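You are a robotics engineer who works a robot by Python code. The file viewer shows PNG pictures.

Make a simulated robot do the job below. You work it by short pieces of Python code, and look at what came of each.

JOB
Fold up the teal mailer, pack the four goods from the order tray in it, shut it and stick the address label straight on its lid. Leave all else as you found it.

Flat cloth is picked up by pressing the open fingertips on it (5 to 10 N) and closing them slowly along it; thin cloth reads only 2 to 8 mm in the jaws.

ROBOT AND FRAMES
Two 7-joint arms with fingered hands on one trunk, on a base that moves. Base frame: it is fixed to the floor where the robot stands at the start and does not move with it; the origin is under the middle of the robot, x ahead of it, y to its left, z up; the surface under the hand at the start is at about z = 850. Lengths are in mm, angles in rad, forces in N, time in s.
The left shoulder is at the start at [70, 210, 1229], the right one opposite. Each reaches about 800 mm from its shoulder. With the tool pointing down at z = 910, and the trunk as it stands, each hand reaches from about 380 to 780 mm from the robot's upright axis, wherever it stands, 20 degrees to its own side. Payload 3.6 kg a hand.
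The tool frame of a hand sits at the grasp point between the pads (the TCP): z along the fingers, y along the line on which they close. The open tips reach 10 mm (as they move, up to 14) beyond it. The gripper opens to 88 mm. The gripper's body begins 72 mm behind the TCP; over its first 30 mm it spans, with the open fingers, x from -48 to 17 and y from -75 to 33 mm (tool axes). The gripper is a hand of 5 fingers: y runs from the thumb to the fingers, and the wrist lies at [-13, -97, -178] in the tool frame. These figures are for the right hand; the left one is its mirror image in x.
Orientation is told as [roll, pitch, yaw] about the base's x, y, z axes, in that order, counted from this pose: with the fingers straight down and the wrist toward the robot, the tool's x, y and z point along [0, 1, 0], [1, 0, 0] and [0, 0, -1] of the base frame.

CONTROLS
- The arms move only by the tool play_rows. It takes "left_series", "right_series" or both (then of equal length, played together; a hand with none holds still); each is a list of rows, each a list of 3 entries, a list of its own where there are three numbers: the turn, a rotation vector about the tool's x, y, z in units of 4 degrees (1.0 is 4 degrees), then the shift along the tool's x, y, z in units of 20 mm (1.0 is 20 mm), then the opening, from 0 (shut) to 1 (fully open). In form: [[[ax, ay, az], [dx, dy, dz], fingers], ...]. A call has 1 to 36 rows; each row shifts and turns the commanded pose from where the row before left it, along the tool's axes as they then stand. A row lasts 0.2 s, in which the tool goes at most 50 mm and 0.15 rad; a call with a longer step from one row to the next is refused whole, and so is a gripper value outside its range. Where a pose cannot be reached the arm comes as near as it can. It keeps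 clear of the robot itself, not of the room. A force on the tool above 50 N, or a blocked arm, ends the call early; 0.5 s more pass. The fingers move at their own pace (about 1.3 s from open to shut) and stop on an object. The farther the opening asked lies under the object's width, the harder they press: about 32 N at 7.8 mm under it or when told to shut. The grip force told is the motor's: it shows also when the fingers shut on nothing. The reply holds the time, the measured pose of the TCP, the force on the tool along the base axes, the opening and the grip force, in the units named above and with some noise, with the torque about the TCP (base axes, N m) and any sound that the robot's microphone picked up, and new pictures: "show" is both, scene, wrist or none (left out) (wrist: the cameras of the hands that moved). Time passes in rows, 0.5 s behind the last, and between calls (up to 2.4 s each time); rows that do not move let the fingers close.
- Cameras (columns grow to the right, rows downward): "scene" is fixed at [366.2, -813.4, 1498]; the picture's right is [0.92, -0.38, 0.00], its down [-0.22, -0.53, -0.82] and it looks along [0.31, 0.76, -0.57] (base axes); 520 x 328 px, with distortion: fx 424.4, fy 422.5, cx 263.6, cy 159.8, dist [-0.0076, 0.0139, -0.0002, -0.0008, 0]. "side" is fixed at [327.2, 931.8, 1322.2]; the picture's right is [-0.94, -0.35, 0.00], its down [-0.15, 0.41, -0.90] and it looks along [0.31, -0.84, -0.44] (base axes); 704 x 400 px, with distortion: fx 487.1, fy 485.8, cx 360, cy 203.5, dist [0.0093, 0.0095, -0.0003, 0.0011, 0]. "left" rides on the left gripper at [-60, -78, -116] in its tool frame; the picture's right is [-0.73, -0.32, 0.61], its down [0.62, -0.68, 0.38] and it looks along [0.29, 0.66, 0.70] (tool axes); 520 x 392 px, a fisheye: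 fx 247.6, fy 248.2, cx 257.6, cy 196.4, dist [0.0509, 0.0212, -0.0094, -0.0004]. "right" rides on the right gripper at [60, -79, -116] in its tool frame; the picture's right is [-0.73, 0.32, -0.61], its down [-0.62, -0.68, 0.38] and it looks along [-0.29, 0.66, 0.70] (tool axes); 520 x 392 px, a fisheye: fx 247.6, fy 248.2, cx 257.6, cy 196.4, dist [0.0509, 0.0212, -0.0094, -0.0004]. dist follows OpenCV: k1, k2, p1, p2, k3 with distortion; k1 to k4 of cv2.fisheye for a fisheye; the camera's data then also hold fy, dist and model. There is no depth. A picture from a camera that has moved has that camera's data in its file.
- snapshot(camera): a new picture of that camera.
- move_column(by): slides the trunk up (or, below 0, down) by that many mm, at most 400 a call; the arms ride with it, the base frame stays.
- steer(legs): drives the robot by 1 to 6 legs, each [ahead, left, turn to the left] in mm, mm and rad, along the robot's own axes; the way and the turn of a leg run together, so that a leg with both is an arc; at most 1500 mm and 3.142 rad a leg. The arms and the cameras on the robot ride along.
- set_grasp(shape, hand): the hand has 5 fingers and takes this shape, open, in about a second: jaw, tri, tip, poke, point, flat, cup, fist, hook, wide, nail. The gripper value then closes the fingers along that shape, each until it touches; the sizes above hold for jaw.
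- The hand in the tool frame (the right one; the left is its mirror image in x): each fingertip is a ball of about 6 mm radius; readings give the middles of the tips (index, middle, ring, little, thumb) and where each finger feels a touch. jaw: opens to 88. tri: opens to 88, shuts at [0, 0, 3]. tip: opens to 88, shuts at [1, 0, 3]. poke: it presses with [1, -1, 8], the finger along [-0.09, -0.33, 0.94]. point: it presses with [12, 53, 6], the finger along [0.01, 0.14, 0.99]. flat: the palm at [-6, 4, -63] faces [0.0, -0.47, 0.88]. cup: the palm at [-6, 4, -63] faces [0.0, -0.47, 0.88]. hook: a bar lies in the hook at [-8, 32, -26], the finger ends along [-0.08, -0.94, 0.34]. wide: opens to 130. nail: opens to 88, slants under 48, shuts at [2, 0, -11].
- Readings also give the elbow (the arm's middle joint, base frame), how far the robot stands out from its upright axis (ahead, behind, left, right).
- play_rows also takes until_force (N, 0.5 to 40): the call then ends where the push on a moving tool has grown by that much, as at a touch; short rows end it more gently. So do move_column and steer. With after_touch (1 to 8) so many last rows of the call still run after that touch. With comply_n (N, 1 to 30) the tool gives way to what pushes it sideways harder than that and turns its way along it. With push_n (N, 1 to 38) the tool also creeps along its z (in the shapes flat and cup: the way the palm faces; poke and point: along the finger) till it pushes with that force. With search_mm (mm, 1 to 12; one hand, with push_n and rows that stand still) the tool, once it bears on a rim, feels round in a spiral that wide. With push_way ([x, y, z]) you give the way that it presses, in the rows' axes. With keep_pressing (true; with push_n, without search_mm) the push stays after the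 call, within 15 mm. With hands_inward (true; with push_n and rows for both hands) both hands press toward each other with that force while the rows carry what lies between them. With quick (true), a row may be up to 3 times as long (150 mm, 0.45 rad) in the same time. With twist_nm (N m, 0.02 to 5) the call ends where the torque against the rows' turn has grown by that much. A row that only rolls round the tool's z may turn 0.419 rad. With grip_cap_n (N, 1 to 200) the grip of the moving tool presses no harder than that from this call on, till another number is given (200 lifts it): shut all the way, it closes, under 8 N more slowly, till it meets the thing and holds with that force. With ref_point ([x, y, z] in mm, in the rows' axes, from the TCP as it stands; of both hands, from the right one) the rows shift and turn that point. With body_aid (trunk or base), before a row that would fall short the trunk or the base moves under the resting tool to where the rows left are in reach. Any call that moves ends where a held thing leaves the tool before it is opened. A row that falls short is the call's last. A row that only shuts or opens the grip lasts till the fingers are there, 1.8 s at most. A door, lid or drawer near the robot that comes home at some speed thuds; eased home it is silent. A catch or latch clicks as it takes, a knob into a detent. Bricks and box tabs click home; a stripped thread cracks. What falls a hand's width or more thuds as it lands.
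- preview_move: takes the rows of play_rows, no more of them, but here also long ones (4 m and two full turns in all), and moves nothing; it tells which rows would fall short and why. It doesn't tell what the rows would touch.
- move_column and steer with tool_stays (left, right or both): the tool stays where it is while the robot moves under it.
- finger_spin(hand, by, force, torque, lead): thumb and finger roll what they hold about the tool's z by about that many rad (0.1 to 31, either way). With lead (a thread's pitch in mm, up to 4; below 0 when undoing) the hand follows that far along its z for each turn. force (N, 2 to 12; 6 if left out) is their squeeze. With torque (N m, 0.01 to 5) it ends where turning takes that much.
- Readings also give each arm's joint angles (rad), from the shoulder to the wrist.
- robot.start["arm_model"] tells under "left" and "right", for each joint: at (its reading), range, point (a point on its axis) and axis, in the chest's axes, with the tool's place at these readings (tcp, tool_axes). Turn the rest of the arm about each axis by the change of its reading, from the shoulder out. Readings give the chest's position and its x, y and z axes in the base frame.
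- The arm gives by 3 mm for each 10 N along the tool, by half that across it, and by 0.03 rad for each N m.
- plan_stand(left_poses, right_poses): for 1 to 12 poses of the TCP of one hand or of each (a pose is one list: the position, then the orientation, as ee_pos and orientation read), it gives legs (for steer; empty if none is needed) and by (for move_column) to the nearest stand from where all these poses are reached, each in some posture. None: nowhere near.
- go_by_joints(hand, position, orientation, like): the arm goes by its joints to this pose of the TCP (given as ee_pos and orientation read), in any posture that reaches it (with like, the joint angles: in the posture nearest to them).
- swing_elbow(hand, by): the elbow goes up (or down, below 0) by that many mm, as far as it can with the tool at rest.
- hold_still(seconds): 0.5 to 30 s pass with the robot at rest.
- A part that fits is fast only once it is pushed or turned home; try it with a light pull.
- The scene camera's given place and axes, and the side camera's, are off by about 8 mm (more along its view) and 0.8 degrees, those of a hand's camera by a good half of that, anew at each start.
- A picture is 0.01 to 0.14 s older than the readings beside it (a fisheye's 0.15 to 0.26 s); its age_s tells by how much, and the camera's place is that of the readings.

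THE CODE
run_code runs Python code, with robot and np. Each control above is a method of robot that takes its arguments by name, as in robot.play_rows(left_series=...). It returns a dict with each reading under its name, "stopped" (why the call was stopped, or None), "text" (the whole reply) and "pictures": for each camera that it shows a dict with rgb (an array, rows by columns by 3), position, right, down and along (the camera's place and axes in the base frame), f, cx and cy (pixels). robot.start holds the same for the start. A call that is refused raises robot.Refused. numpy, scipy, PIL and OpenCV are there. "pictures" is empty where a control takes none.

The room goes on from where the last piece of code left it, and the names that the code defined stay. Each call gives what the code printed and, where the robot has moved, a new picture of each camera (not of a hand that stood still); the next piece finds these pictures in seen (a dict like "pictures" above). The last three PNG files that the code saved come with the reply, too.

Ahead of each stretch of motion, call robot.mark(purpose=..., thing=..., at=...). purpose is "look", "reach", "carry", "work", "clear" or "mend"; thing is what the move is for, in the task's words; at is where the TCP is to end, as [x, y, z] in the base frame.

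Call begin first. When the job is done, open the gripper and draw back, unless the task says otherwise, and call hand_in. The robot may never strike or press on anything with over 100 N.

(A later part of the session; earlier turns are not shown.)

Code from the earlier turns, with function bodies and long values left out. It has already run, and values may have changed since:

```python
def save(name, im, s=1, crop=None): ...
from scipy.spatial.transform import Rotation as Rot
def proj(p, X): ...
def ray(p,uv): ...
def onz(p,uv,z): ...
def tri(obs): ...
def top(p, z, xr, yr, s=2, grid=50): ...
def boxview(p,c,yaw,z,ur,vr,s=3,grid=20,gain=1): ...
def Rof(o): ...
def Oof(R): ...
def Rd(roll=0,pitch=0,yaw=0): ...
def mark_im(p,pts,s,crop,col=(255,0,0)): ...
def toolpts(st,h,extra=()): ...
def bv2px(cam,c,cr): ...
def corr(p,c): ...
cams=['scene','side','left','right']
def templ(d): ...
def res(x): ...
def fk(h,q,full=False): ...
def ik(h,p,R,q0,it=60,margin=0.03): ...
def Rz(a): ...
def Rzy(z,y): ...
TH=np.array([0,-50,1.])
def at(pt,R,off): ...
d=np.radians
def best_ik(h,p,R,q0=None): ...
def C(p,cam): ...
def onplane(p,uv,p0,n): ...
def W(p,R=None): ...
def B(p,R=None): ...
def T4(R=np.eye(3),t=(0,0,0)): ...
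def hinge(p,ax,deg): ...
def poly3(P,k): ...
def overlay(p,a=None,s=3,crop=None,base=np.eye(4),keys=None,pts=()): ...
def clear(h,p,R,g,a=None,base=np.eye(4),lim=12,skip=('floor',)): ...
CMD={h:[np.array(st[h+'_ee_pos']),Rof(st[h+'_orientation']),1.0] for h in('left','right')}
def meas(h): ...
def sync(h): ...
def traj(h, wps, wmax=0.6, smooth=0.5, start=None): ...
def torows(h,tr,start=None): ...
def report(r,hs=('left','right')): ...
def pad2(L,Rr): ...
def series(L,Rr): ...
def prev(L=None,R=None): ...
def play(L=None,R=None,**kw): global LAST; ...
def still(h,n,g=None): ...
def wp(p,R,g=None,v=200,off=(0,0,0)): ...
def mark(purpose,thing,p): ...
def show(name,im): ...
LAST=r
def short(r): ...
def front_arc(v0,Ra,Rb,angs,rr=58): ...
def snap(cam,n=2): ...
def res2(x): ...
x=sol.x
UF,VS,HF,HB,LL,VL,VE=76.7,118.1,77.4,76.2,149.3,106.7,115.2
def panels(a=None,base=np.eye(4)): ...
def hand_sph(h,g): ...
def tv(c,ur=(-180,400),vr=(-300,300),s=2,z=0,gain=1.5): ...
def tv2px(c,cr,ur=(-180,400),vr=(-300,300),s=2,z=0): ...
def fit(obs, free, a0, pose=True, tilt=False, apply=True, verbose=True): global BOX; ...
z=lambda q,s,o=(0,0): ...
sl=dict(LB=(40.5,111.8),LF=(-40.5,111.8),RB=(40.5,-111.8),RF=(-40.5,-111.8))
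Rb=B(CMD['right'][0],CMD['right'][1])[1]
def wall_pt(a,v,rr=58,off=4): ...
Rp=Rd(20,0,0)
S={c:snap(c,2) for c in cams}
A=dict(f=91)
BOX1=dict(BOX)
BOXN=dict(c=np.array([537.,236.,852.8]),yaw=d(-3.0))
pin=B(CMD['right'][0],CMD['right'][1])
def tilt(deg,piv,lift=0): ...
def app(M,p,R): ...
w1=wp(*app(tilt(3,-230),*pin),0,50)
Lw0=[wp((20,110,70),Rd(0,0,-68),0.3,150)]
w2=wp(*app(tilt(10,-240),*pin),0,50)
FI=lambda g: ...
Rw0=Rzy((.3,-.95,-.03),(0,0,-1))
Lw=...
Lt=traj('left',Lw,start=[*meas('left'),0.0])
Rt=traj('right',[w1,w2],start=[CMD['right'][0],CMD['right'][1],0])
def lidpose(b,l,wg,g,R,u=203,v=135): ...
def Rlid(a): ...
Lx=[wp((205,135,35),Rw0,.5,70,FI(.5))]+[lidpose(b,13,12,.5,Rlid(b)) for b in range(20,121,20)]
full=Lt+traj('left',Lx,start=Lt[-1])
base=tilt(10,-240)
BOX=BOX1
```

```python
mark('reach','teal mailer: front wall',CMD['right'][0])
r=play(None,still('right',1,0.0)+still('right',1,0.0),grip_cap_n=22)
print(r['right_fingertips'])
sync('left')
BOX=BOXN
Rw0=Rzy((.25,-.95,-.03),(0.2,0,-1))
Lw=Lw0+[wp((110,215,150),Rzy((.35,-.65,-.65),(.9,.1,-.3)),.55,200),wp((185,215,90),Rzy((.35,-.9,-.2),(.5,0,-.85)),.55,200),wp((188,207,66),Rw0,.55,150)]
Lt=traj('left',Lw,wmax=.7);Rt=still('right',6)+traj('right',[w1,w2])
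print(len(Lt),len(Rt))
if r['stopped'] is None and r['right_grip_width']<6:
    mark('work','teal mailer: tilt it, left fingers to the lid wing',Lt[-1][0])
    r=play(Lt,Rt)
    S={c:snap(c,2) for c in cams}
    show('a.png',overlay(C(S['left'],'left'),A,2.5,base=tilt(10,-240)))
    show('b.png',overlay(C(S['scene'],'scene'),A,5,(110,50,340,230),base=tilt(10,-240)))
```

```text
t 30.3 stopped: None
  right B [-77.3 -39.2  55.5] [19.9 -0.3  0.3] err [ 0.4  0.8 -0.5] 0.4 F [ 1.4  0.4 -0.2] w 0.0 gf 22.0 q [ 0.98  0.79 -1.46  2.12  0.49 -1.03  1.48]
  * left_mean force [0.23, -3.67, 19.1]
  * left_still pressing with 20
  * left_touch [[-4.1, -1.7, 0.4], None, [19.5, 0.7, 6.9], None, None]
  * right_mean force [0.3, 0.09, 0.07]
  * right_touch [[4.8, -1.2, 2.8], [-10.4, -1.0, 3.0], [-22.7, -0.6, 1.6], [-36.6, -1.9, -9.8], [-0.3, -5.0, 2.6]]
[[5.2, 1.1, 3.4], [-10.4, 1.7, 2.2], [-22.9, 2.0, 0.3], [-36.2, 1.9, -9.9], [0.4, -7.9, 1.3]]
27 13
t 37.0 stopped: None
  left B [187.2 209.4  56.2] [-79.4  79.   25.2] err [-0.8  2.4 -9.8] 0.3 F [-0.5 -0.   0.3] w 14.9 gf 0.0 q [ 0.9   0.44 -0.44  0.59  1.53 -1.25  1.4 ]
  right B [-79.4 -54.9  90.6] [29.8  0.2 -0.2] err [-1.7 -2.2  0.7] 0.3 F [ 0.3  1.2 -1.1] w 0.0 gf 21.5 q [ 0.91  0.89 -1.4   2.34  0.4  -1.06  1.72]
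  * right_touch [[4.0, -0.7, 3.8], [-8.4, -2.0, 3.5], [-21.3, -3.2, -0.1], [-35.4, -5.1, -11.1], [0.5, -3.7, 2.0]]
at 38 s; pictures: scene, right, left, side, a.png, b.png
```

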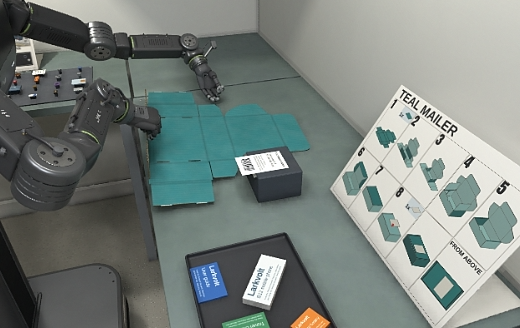

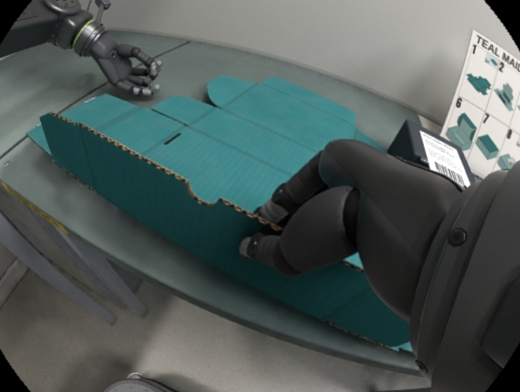

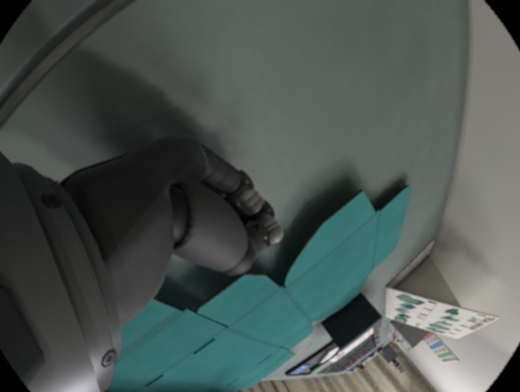

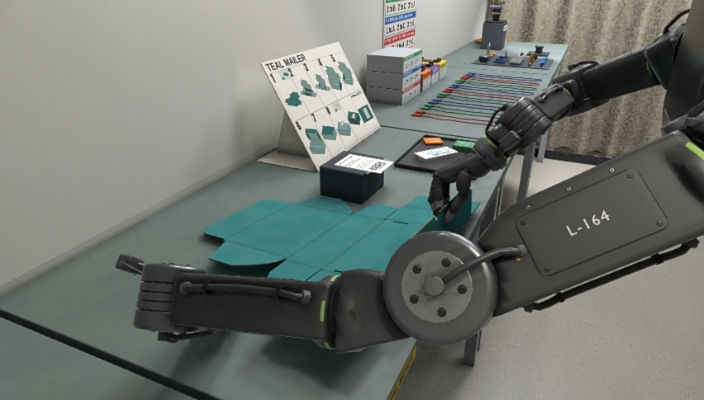

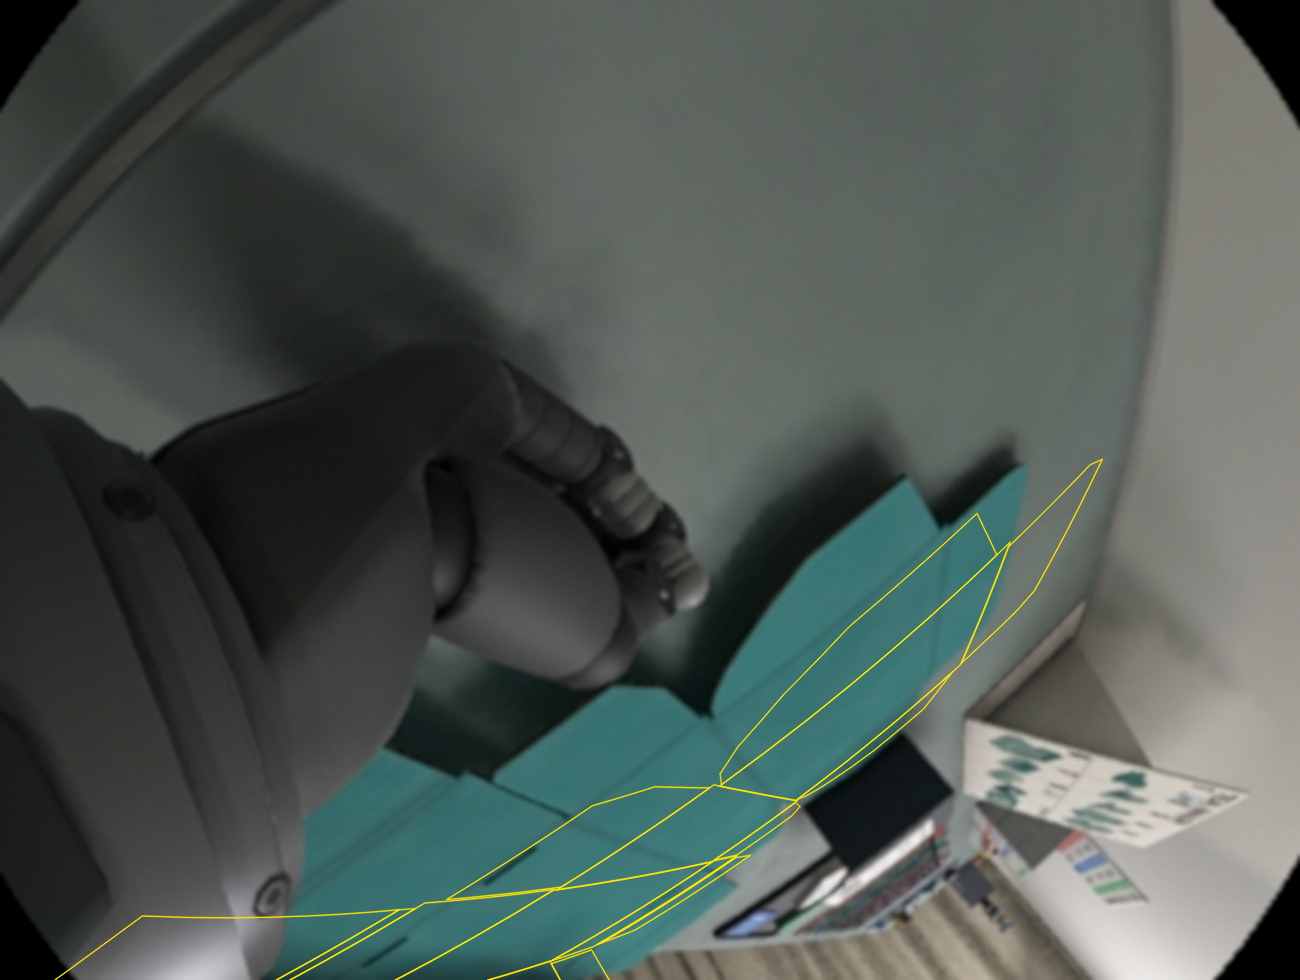

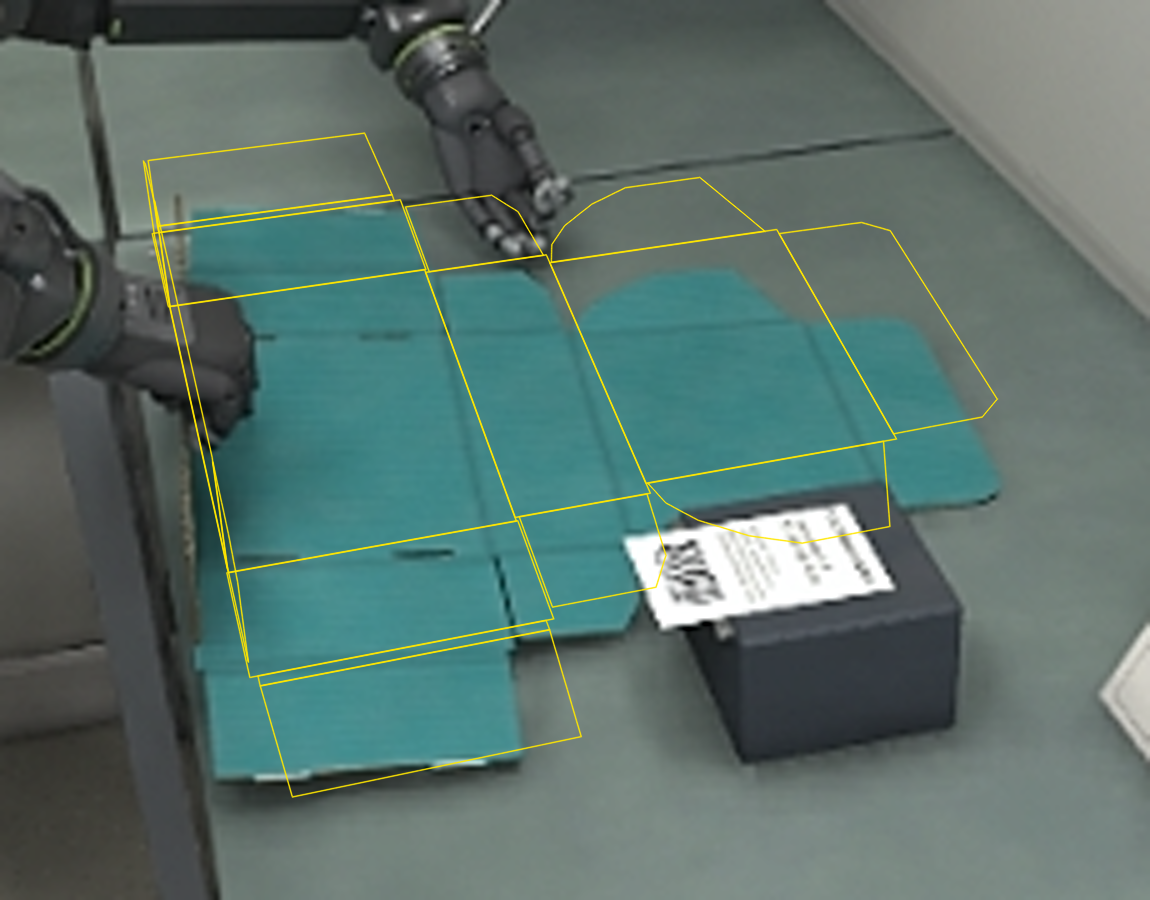

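```python
print(LAST['text'])
S={c:snap(c,3) for c in cams}
save('a.png',S['right']['rgb'],4,(0,20,340,300))
save('b.png',S['scene']['rgb'],6,(130,50,330,220))
save('c.png',S['left']['rgb'],4,(100,130,440,392))
```

```text
time_s: 37.0
left_ee_pos: [734.9, 435.3, 909.0]
left_orientation: [-1.386, 1.379, 0.388]
left_force: [-0.5, 0.0, 0.3]
left_ft_torque: [-0.02, -0.01, 0.0]
left_grip_width: 14.9
left_grasp_force: 0.0
left_shape: jaw
left_fingertips: [[-5.5, -2.0, -4.0], [8.8, 0.7, -7.1], [22.8, 30.3, -0.4], [35.9, 31.5, -9.4], [0.6, 8.7, -5.5]]
left_joint angles: [0.899, 0.438, -0.44, 0.595, 1.527, -1.255, 1.403]
left_elbow: [383.6, 567.4, 1071.2]
right_ee_pos: [454.8, 185.3, 943.4]
right_orientation: [0.52, 0.003, -0.055]
right_force: [0.4, 1.2, -1.1]
right_ft_torque: [-0.04, -0.06, 0.01]
right_grip_width: 0.0
right_grasp_force: 21.5
right_shape: jaw
right_fingertips: [[5.5, 3.0, 4.7], [-8.5, 1.8, 2.2], [-22.8, 1.1, 0.9], [-35.0, 0.3, -11.0], [-0.4, -7.1, 2.4]]
right_touch: [[4.0, -0.7, 3.8], [-8.4, -2.0, 3.5], [-21.3, -3.2, -0.1], [-35.4, -5.1, -11.1], [0.5, -3.7, 2.0]]
right_joint angles: [0.911, 0.892, -1.401, 2.342, 0.401, -1.065, 1.721]
right_elbow: [257.0, -184.6, 1099.1]
left joints allow a turn about the tool's z of: [1.571, 0.0]
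right joints allow a turn about the tool's z of: [1.396, -5.934]
trunk travel left (down, up): [-764.0, 176.0]
robot x, y, heading: [52.2, 265.3, -0.084]
stands out: [690.0, 267.0, 445.0, 497.0]
chest position: [52.7, 266.1, 1227.4]
chest axes: [[0.9966, -0.0819, -0.003], [0.0819, 0.9966, -0.0002], [0.003, -0.0001, 1.0]]
at 41 s; pictures: a.png, b.png, c.png
```

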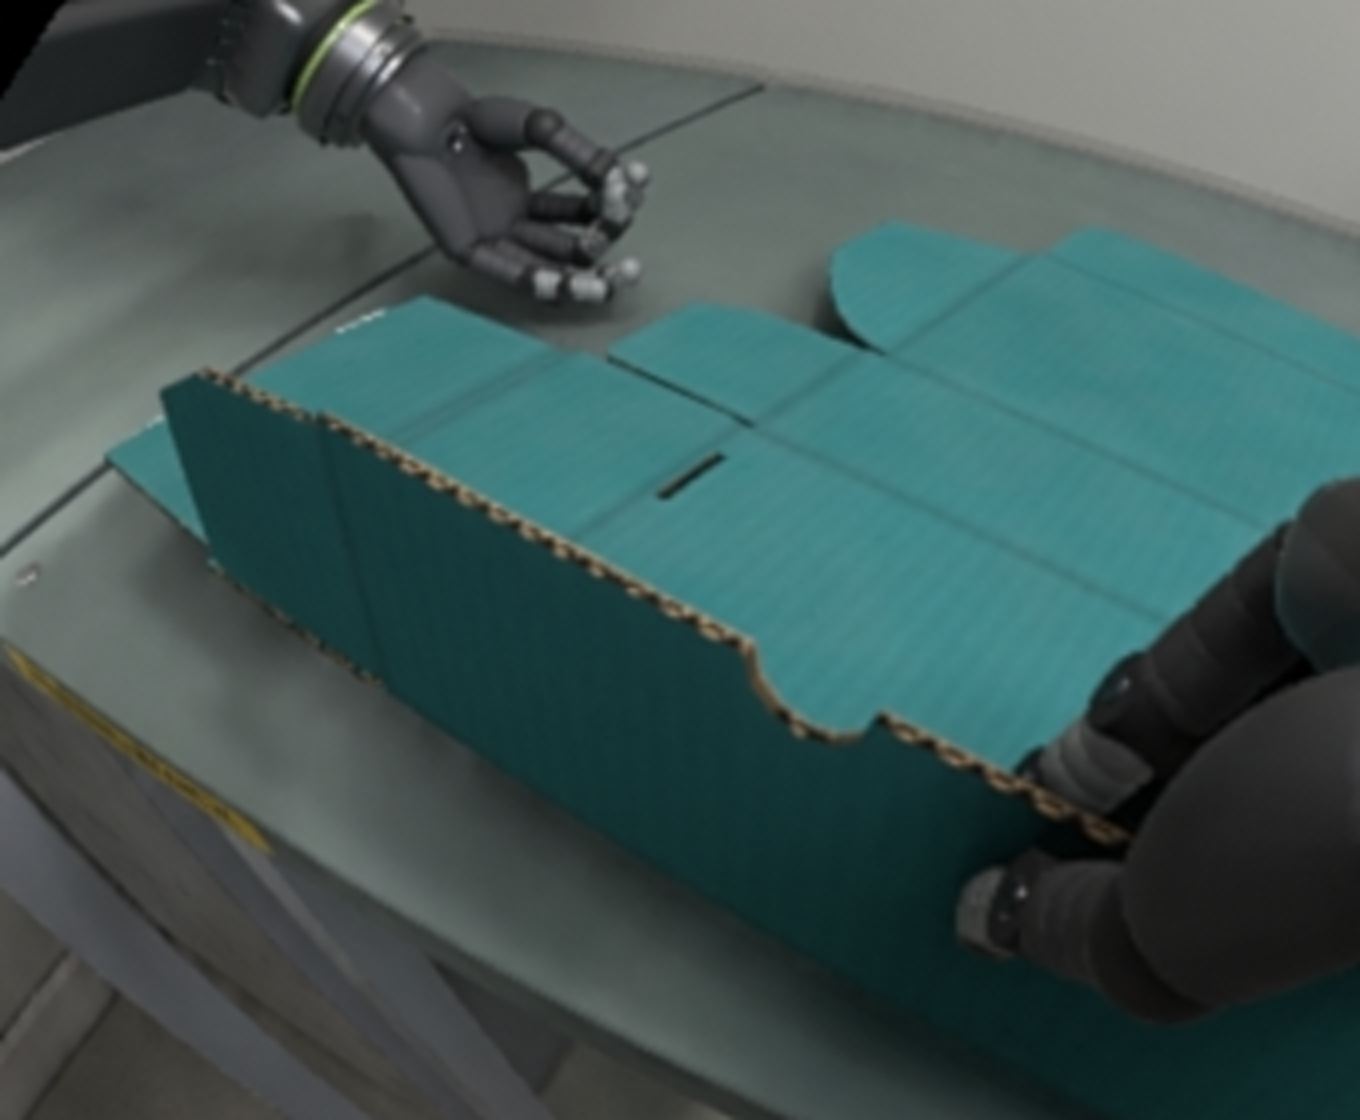

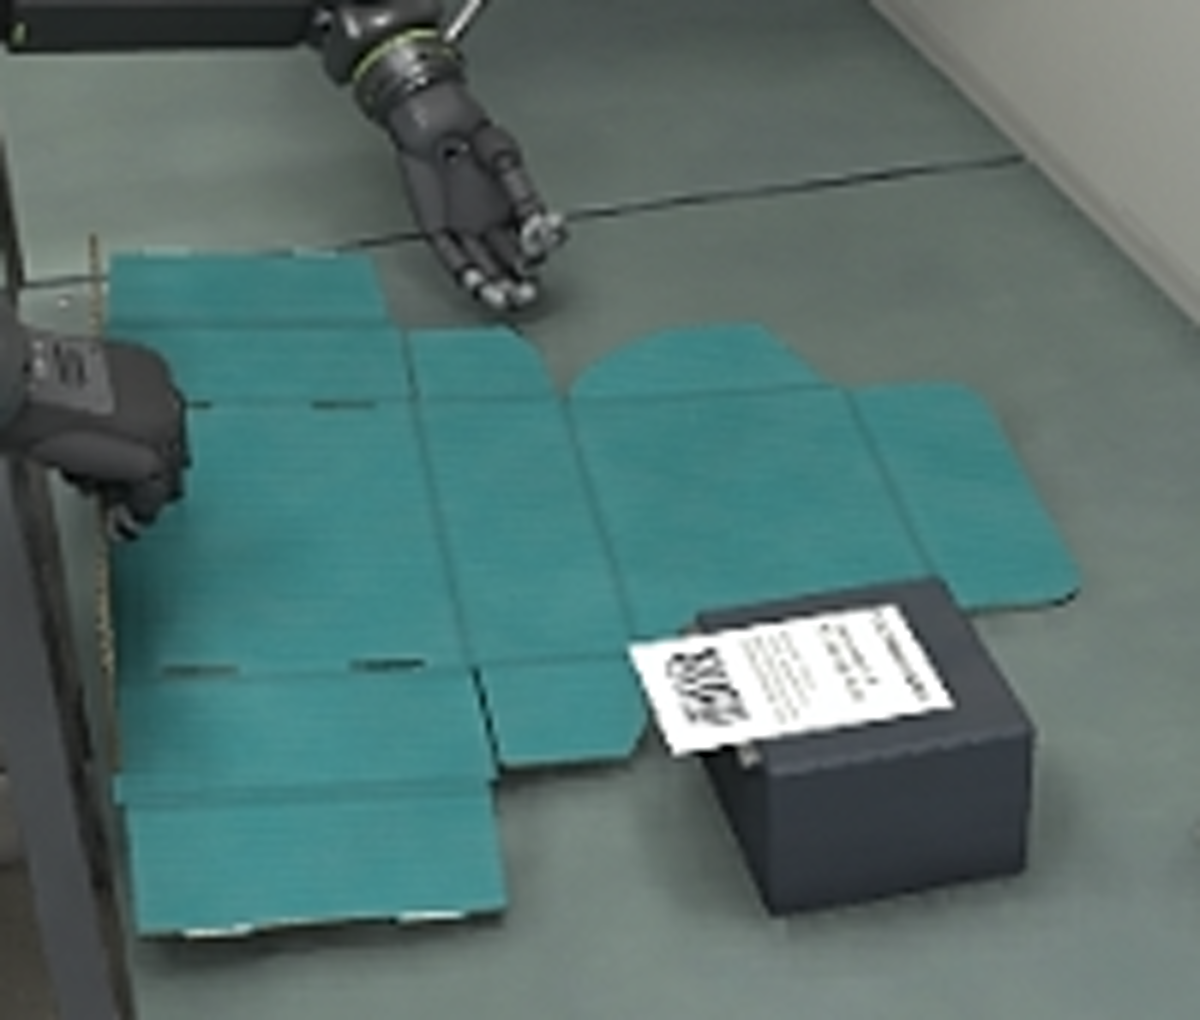

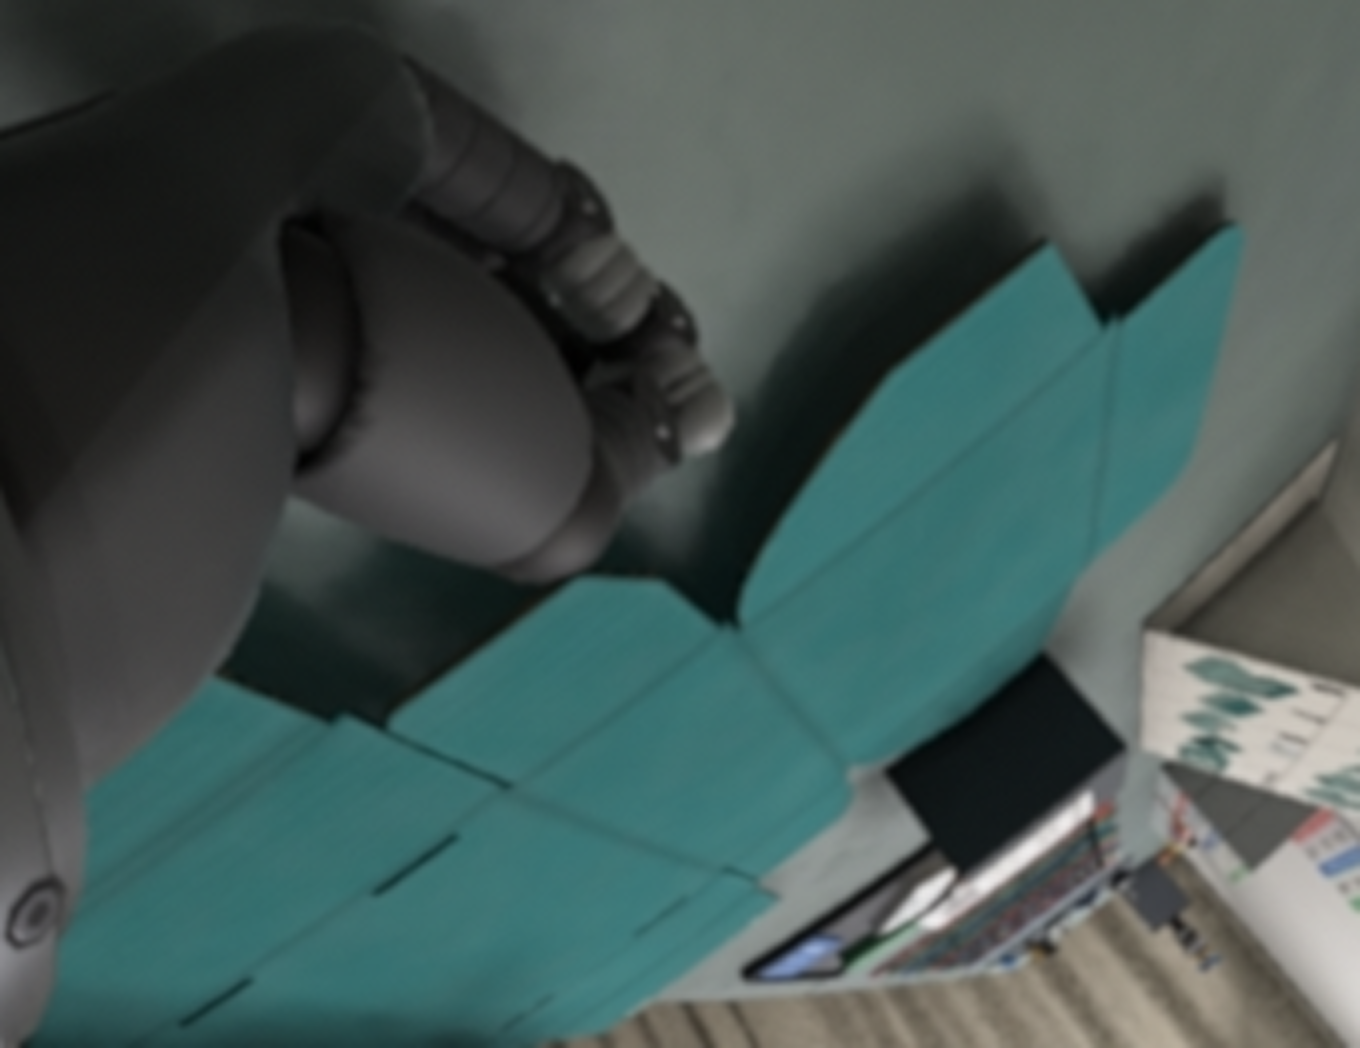

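```python
zs=lambda q:z(q,6,(130,50));zr=lambda q:z(q,4,(0,20));zl=lambda q:z(q,4,(100,130))
obs=[('scene','floor',sl['LB'],zs((345,405))),('scene','floor',sl['RB'],zs((388,664))),('scene','floor',sl['RF'],zs((199,670))),('scene','iR',(70.2,-277.5),zs((506,908))),('scene','iR',(-70.2,-277.5),zs((139,934))),('scene','lid',(302.2,106.7),zs((848,386))),('scene','lid',(152.9,106.7),zs((569,403))),
('right','floor',sl['LB'],zr((691,476))),('right','lid',(152.9,106.7),zr((886,354))),('right','iL',(70.2,277.5),zr((424,295))),('right','iL',(-70.2,277.5),zr((105,457))),('right','lid',(302.2,106.7),zr((1036,254))),('right','front',(-UF-HF,VE),zr((322,416))),('right','front',(-UF-HF,10.5),zr((752,642))),
('left','floor',sl['LB'],zl((415,865))),('left','floor',sl['LF'],zl((216,1004))),('left','lid',(152.9,106.7),zl((740,630))),('left','wL',(271.9,175),zl((1049,242))),('left','lid',(302.2,106.7),zl((1110,322))),('left','lid',(152.9,-106.7),zl((851,769)))]
A2,base2=fit(obs,['f','b','l','sL','sR','wL'],dict(f=91),tilt=True)
P=panels(A2,base2)
for k in['wL','wR','ebR','tuck','iR','iL']: print(k,(poly3(P,k)).round(0).tolist())
print('label corners',B(x[39:].reshape(4,3)).round(0))
sync('left')
mark('mend','left hand: free the caught thumb',CMD['left'][0])
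r=play(still('left',2,1.0));print(r['left_fingertips'])
```

```text
shift [ -4.  -17.8  29.    2.9   4.8  -5.4] {'f': 90.3, 'b': 0.3, 'l': 1.4, 'sL': 0.1, 'sR': -0.3, 'wL': 2.5} res [ 0.1  0.   0.7 -0.3  0.8  0.6  1.1 -0.4  1.   0.4 -0.6 -0.2 -0.5 -0.2  0.9 -0.6  0.8  0.1  0.5 -0.3  0.7  0.   1.  -0.1 -0.5 -1.5  0.   0.  -0.8
 -0.3 -1.2 -2.2 -2.3  1.9 -0.4  0.6  0.  -0.4 -1.1  0.3]
wL [[159.0, 74.0, 22.0], [166.0, 92.0, 23.0], [181.0, 108.0, 24.0], [205.0, 125.0, 25.0], [233.0, 135.0, 25.0], [283.0, 130.0, 22.0], [299.0, 61.0, 14.0]]
wR [[138.0, -138.0, 11.0], [142.0, -157.0, 10.0], [153.0, -176.0, 8.0], [174.0, -197.0, 6.0], [198.0, -212.0, 4.0], [249.0, -217.0, 1.0], [278.0, -151.0, 4.0]]
ebR [[63.0, -140.0, 17.0], [56.0, -211.0, 13.0], [112.0, -216.0, 9.0], [126.0, -195.0, 9.0], [135.0, -146.0, 11.0]]
tuck [[286.0, -148.0, 3.0], [306.0, 55.0, 14.0], [362.0, 49.0, 11.0], [375.0, 35.0, 9.0], [358.0, -140.0, 0.0], [342.0, -152.0, 0.0]]
iR [[-97.0, -212.0, 25.0], [49.0, -226.0, 12.0], [39.0, -300.0, 8.0], [-101.0, -287.0, 20.0]]
iL [[-57.0, 190.0, 45.0], [89.0, 177.0, 33.0], [93.0, 252.0, 37.0], [-47.0, 265.0, 49.0]]
label corners [[ 106. -231.   73.]
 [ 103. -309.   73.]
 [ 222. -237.   74.]
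 [ 219. -315.   74.]]
t 46.8 stopped: None
  left B [187.5 211.   58.6] [-79.9  79.   24.6] err [0.3 1.6 2.4] 0.2 F [-0.8 -2.   7.4] w 80.5 gf 0.0 q [ 0.9   0.44 -0.44  0.6   1.53 -1.26  1.41]
  * left_mean force [-0.72, -1.14, 4.44]
  * left_touch [None, [9.8, 61.1, -9.5], None, None, None]
  * right_mean force [0.33, 0.19, -0.48]
  * right_touch [[4.8, 0.1, 4.3], [-7.6, -2.7, 2.9], [-22.9, -2.8, -0.2], [-35.5, -5.3, -10.5], [1.0, -3.4, 2.6]]
[[-4.6, 47.1, 2.5], [8.9, 49.9, 2.6], [23.7, 51.2, -0.7], [36.2, 48.4, -15.6], [0.6, -50.4, 1.0]]
at 47 s; pictures: scene, left, side
```

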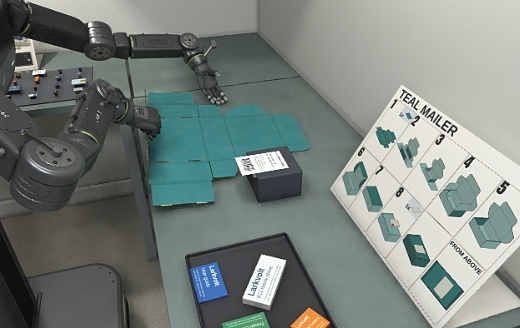

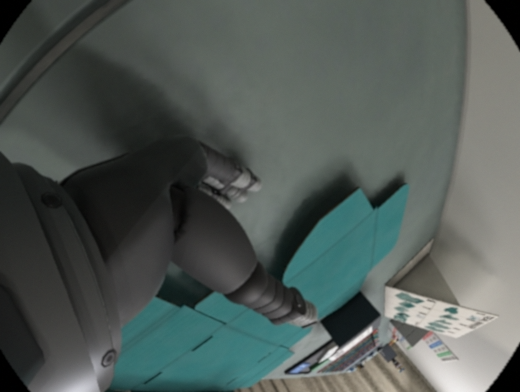

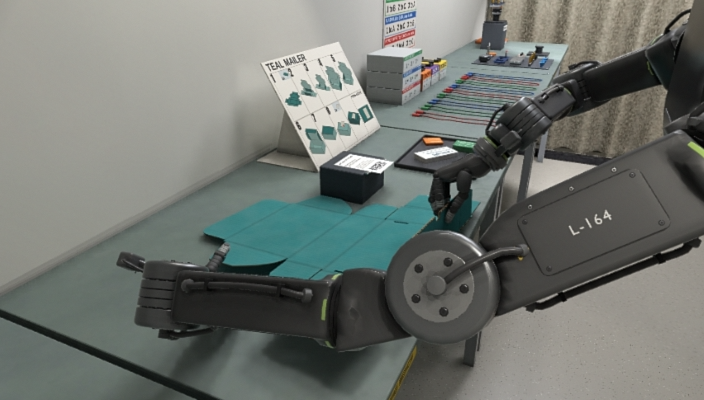

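```python
pr,Rr=B(CMD['right'][0],CMD['right'][1])
Rt=traj('right',[wp(pr+[8,12,30],Rz(d(8))@Rot.from_euler('x',8,degrees=True).as_matrix()@Rr,0,50)])
Lt=traj('left',[wp((190,205,58),Rw0,.55,60)],smooth=0)
Lt=[[W((188,208,64)),Lt[0][1],.8]]+Lt
r=prev(Lt,Rt)
if 'every row' in r['text']:
    mark('work','teal mailer: tilt it further',Rt[-1][0])
    r=play(Lt,Rt);print(r['left_fingertips'])
    S={c:snap(c,3) for c in cams}
    save('a.png',S['right']['rgb'],4,(0,20,340,300))
    save('b.png',S['scene']['rgb'],6,(130,50,330,220))
    save('c.png',S['left']['rgb'],4,(100,130,440,392))
```

```text
preview 4 5 every row is in reach
left fingertips at the last pose, as now bent (base frame): [[752.0, 432.0, 864.0], [739.0, 430.0, 860.0], [725.0, 430.0, 856.0], [709.0, 443.0, 857.0], [729.0, 427.0, 960.0]]
right fingertips at the last pose, as now bent (base frame): [[468.0, 205.0, 973.0], [468.0, 194.0, 966.0], [468.0, 181.0, 959.0], [467.0, 164.0, 961.0], [458.0, 199.0, 972.0]]
t 50.5 stopped: None
  left B [190.6 205.4  57.1] [-81.2  78.8  23.4] err [ 0.6  0.4 -0.9] 0.1 F [ 0.2 -0.2 -0.1] w 51.0 gf 0.1 q [ 0.9   0.43 -0.44  0.59  1.52 -1.25  1.4 ]
  right B [-70.2 -41.8 121.7] [38.1  0.2  7.7] err [-0.5 -1.1  1.8] 0.4 F [-1.   1.3 -0.9] w 0.0 gf 21.7 q [ 0.97  0.95 -1.37  2.29  0.62 -0.81  1.58]
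  * right_touch [[5.6, 0.9, 4.3], [-7.9, -1.7, 3.1], [-21.9, -5.3, -1.4], None, [0.3, -4.3, 2.5]]
[[-5.0, 30.1, 3.3], [9.9, 30.1, 4.0], [22.8, 30.3, -0.3], [34.7, 28.9, -8.4], [0.1, -31.0, 3.5]]
at 50 s; pictures: scene, right, left, side, a.png, b.png, c.png
```

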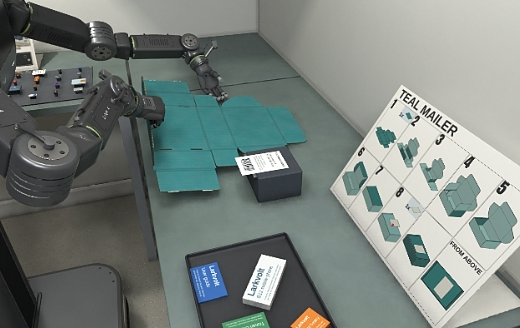

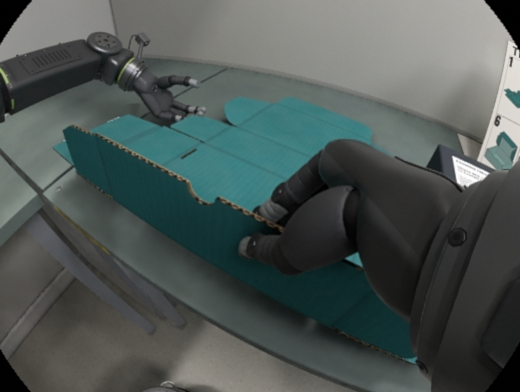

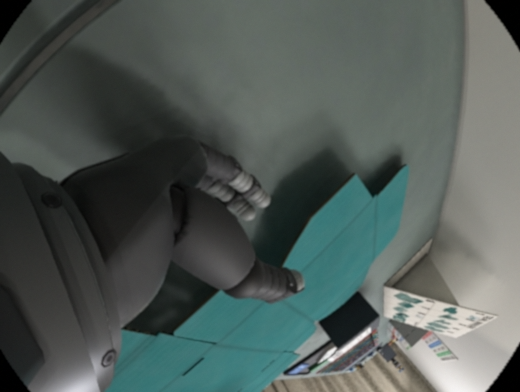

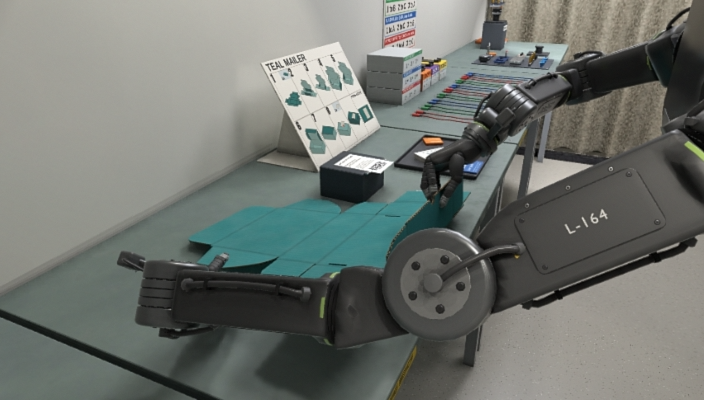

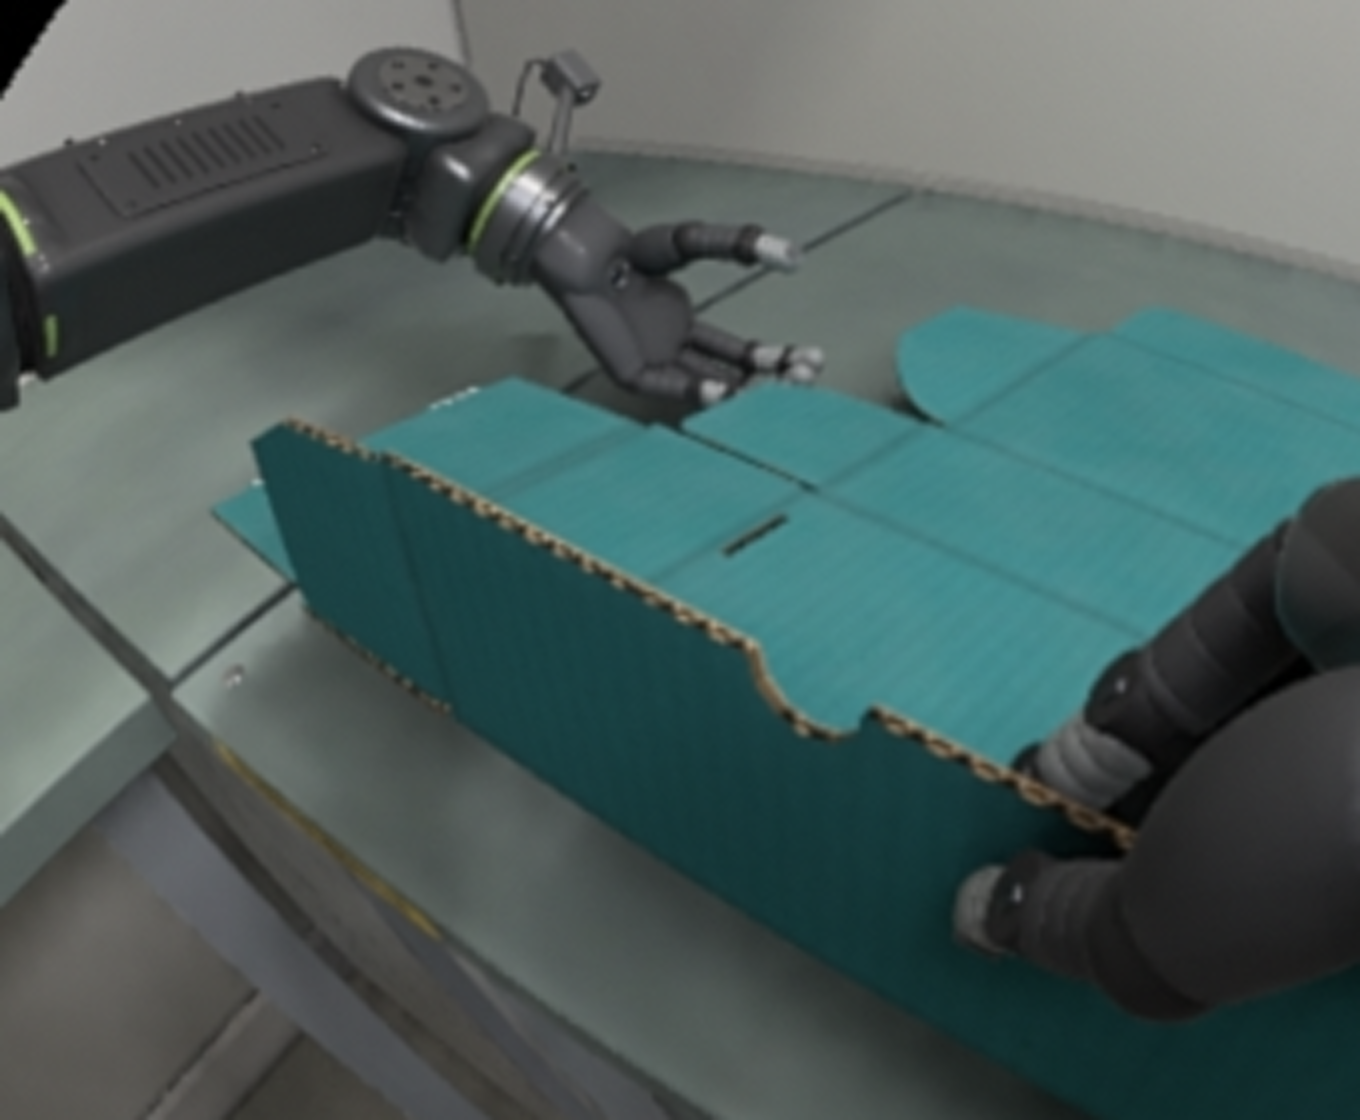

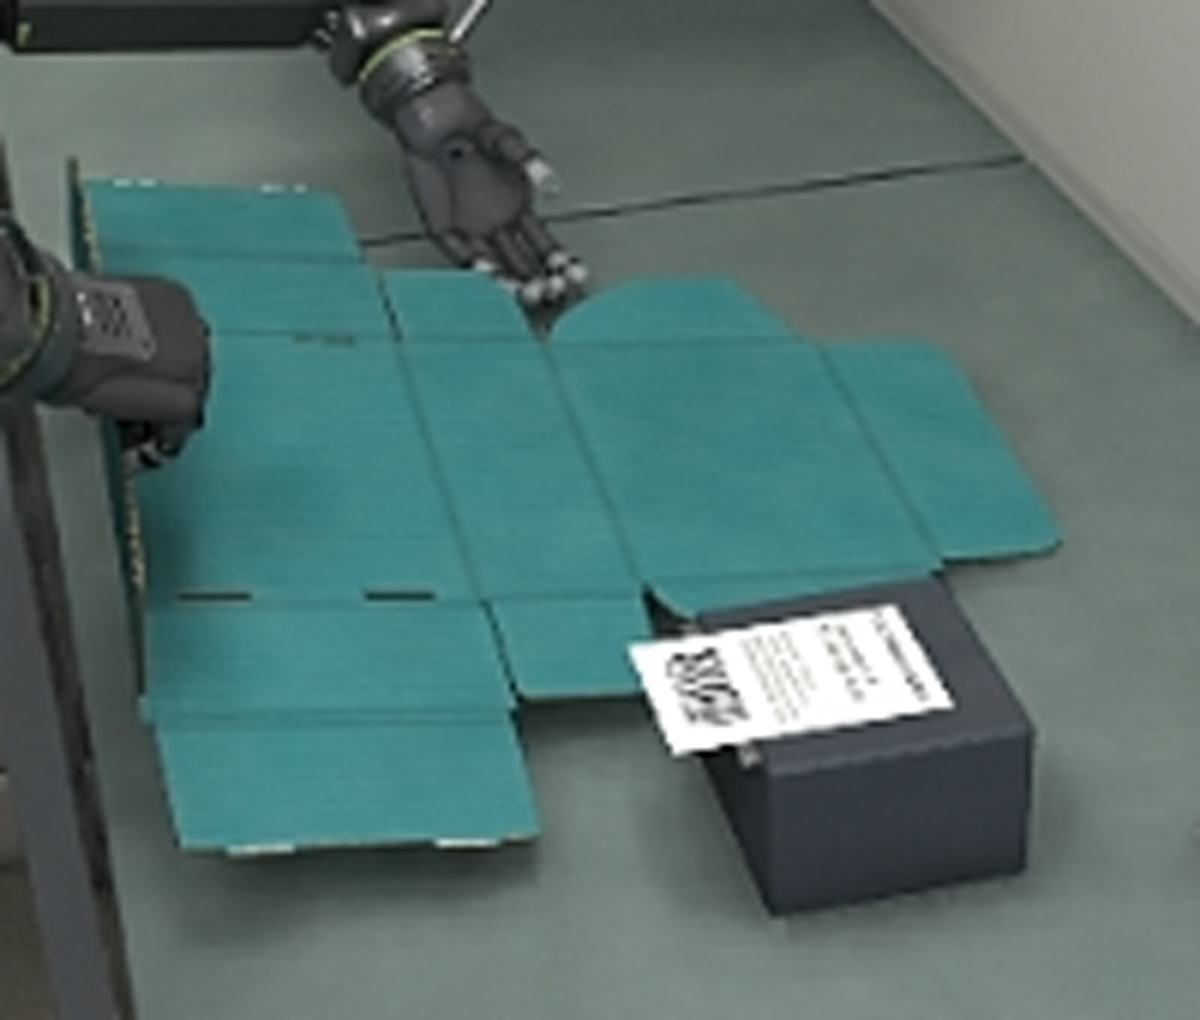

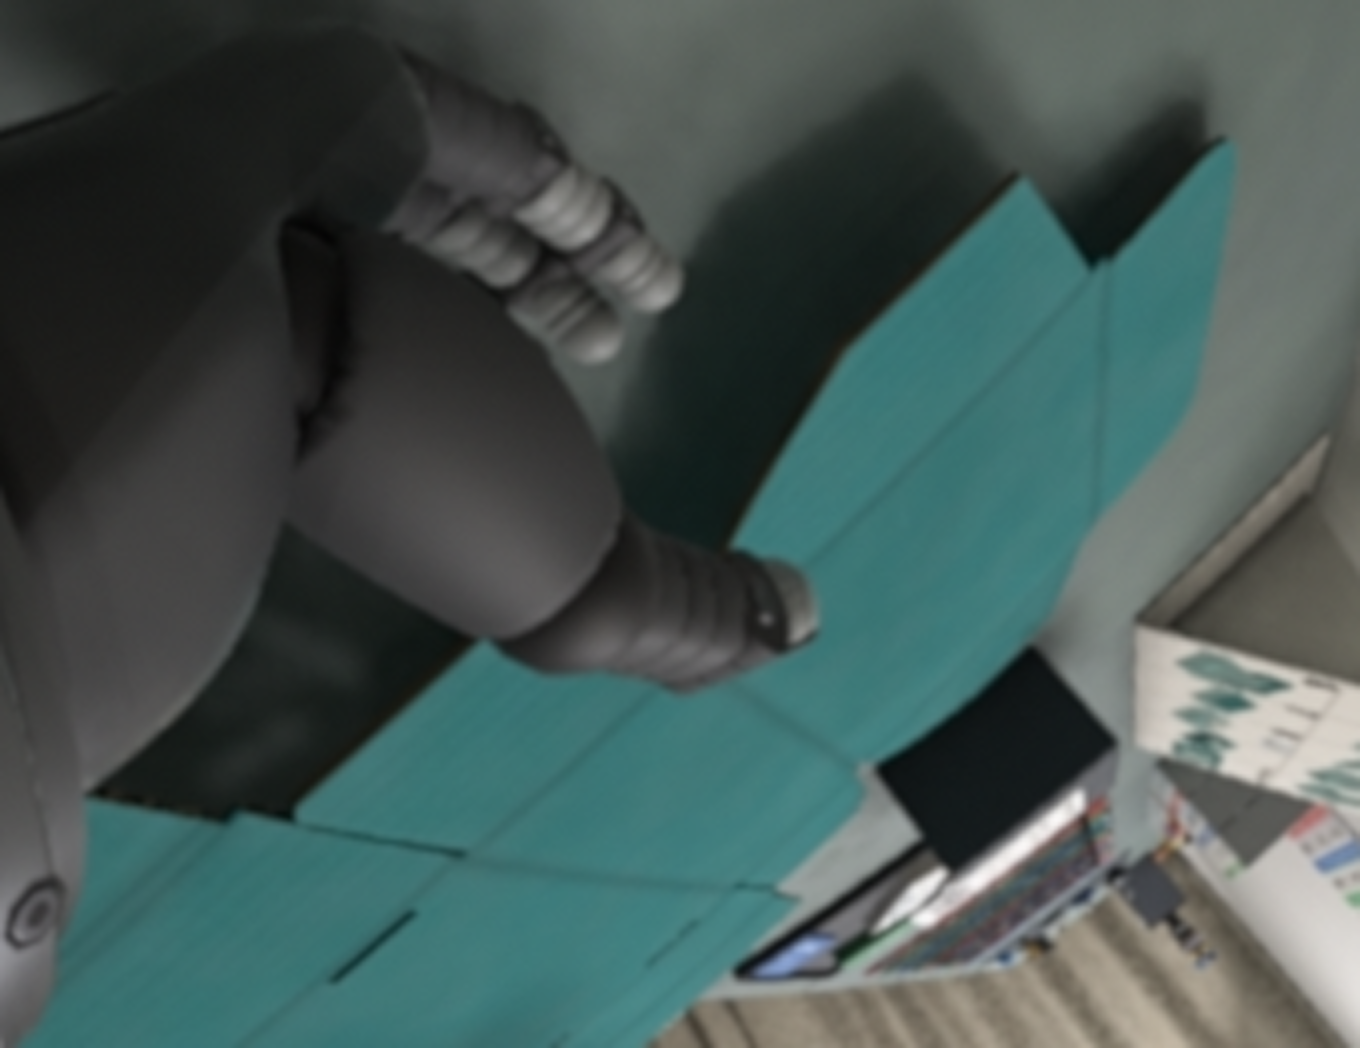

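```python
obs=[('scene','floor',sl['LB'],zs((325,339))),('scene','floor',sl['RB'],zs((401,596))),('scene','floor',sl['RF'],zs((214,596))),('scene','iR',(70.2,-277.5),zs((541,833))),('scene','iR',(-70.2,-277.5),zs((181,845))),('scene','lid',(302.2,106.7),zs((817,344))),('scene','lid',(152.9,106.7),zs((548,343))),('scene','lid',(152.9,-106.7),zs((643,579))),
('right','floor',sl['LB'],zr((755,535))),('right','lid',(152.9,106.7),zr((945,426))),('right','iL',(70.2,277.5),zr((516,376))),('right','iL',(-70.2,277.5),zr((211,512))),('right','lid',(302.2,106.7),zr((1098,332))),('right','front',(-UF-HF,VE),zr((384,456))),('right','front',(-UF-HF,10.5),zr((756,645))),
('left','floor',sl['LB'],zl((373,947))),('left','wL',(271.9,175),zl((1022,176))),('left','wL',(220.9,175),zl((843,356))),('left','lid',(302.2,106.7),zl((1104,262))),('left','lid',(152.9,-106.7),zl((860,768)))]
A2,base2=fit(obs,['f','b','l','sL','sR','wL'],dict(f=91),tilt=True)
P=panels(A2,base2)
for k in['wL','wR','ebL','tuck','iR','iL','front']: print(k,(poly3(P,k)).round(0).tolist())
print(B(toolpts(LAST,'left')))
```

```text
shift [ 0.   0.8 56.4  4.4  9.1 -1.6] {'f': 89.1, 'b': 1.7, 'l': 0.2, 'sL': 0.5, 'sR': 0.3, 'wL': 0.5} res [ 0.4  0.1  0.  -0.4  0.2  0.3  0.7 -0.6  0.7  0.7 -0.2 -0.9 -0.4  0.  -0.  -0.3 -0.1  0.8  0.9  0.5 -1.   0.1 -0.4  0.1  0.6  0.9  0.2 -1.  -0.2
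  0.4 -0.4  0.4 -0.4  0.3  2.5 -2.2  0.1  0.2 -0.5  0.8]
wL [[157.0, 103.0, 42.0], [162.0, 121.0, 43.0], [176.0, 138.0, 43.0], [199.0, 156.0, 42.0], [226.0, 169.0, 40.0], [276.0, 167.0, 33.0], [296.0, 98.0, 25.0]]
wR [[148.0, -110.0, 26.0], [152.0, -128.0, 24.0], [164.0, -147.0, 21.0], [186.0, -166.0, 17.0], [212.0, -180.0, 12.0], [262.0, -182.0, 6.0], [287.0, -114.0, 8.0]]
ebL [[83.0, 113.0, 53.0], [85.0, 185.0, 58.0], [141.0, 183.0, 51.0], [152.0, 161.0, 48.0], [154.0, 111.0, 43.0]]
tuck [[295.0, -110.0, 8.0], [303.0, 94.0, 23.0], [359.0, 91.0, 16.0], [373.0, 77.0, 13.0], [366.0, -98.0, -0.0], [351.0, -110.0, 1.0]]
iR [[-81.0, -199.0, 53.0], [65.0, -203.0, 30.0], [58.0, -278.0, 25.0], [-80.0, -274.0, 47.0]]
iL [[-64.0, 204.0, 84.0], [81.0, 200.0, 61.0], [81.0, 275.0, 68.0], [-58.0, 279.0, 90.0]]
front [[-80.0, -112.0, 60.0], [-71.0, 118.0, 77.0], [-60.0, 111.0, 154.0], [-69.0, -118.0, 136.0]]
[[201.58 205.71  28.44]
 [187.6  201.4   25.55]
 [174.28 202.42  23.  ]
 [160.66 207.23  22.33]
 [185.87 199.55  87.38]]
at 50 s; pictures: none, as the robot has not moved
```

```python
pL=np.array([199,131,56.])
print('L in',clear('left',pL,Rw0,.55,A2,base2,lim=15,skip=()))
for ro,pt,yw,u in[(8,-10,0,-5),(8,-10,15,-5),(10,-15,15,0),(10,-5,20,-12)]:
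    print(ro,pt,yw,u,clear('right',np.array([u,-25,8.]),Rd(ro,pt,yw),.12,dict(f=91,b=120,l=14,wL=12),lim=30))
# hand pose that sets the front wall down again
pr,Rr=B(*meas('right'))
Mw=panels(A2,base2)['front'][0]
tgt=T4(Rot.from_euler('xyz',[2,0,0],degrees=True).as_matrix(),(0,2,7))
Mt=panels(dict(f=88),tgt)['front'][0]
pd,Rdn=app(Mt@np.linalg.inv(Mw),pr,Rr);print(pd,np.degrees(Oof(Rdn)))
Lt=traj('left',[wp(pL,Rw0,.55,70)])
Rt=still('right',len(Lt))+traj('right',[wp(pd,Rdn,0,60)])
Rh=Rd(8,-10,15)
R2=traj('right',[wp(pd+[0,-3,3],Rdn,.35,60),wp(pd+[5,-12,48],Rd(20,0,5),.35,120),wp((-12,-25,90),Rh,.2,150),wp((-5,-25,25),Rh,.14,120)],start=Rt[-1])
prev(Lt,Rt+R2)
for p,R,g in R2: print(B(p).round(0),round(g,2),clear('right',*B(p,R),g,dict(f=91),lim=10))
```

```text
L in {'wL': ('index', 2.8), 'ebL': ('palm', 0.4)}
8 -10 0 -5 {'front': ('palm', 3.8), 'back': ('middle', 16.9), 'lid': ('index', 6.1), 'tuck': ('wrist', 4.5), 'wR': ('wrist', 28.5)}
8 -10 15 -5 {'front': ('flange', 2.0), 'back': ('ring', 10.1), 'lid': ('wrist', 0.3), 'tuck': ('wrist', -5.6), 'wR': ('wrist', 5.8), 'efR': ('flange', 19.6)}
10 -15 15 0 {'front': ('flange', -6.9), 'back': ('ring', 8.8), 'lid': ('ring', 2.6), 'tuck': ('wrist', 7.5), 'wR': ('wrist', 12.6), 'efR': ('flange', 9.3)}
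10 -5 20 -12 {'front': ('flange', 8.3), 'back': ('ring', 10.0), 'lid': ('wrist', -13.3), 'tuck': ('wrist', -22.3), 'wR': ('wrist', -10.1), 'efR': ('flange', 19.5)}
[-79.62 -40.21  62.31] [33.98 -9.53  9.76]
preview 7 25 every row is in reach
left fingertips at the last pose, as now bent (base frame): [[754.0, 356.0, 880.0], [740.0, 354.0, 878.0], [726.0, 354.0, 875.0], [713.0, 361.0, 874.0], [738.0, 352.0, 939.0]]
right fingertips at the last pose, as now bent (base frame): [[533.0, 217.0, 876.0], [535.0, 203.0, 875.0], [535.0, 189.0, 876.0], [536.0, 175.0, 883.0], [524.0, 211.0, 875.0]]
[-80. -41.  63.] 0.08 {'front': ('index', -2.1)}
[-80. -42.  65.] 0.23 {'front': ('index', 4.4)}
[-79. -44.  70.] 0.35 {}
[-78. -47.  84.] 0.35 {}
[-75. -50.  99.] 0.35 {}
[-66. -48. 106.] 0.33 {}
[-45. -39. 101.] 0.28 {}
[-24. -30.  93.] 0.23 {}
[-12. -26.  79.] 0.19 {}
[ -9. -25.  58.] 0.17 {}
[ -6. -25.  37.] 0.15 {}
[ -5. -25.  25.] 0.14 {}
at 50 s; pictures: scene, side
```

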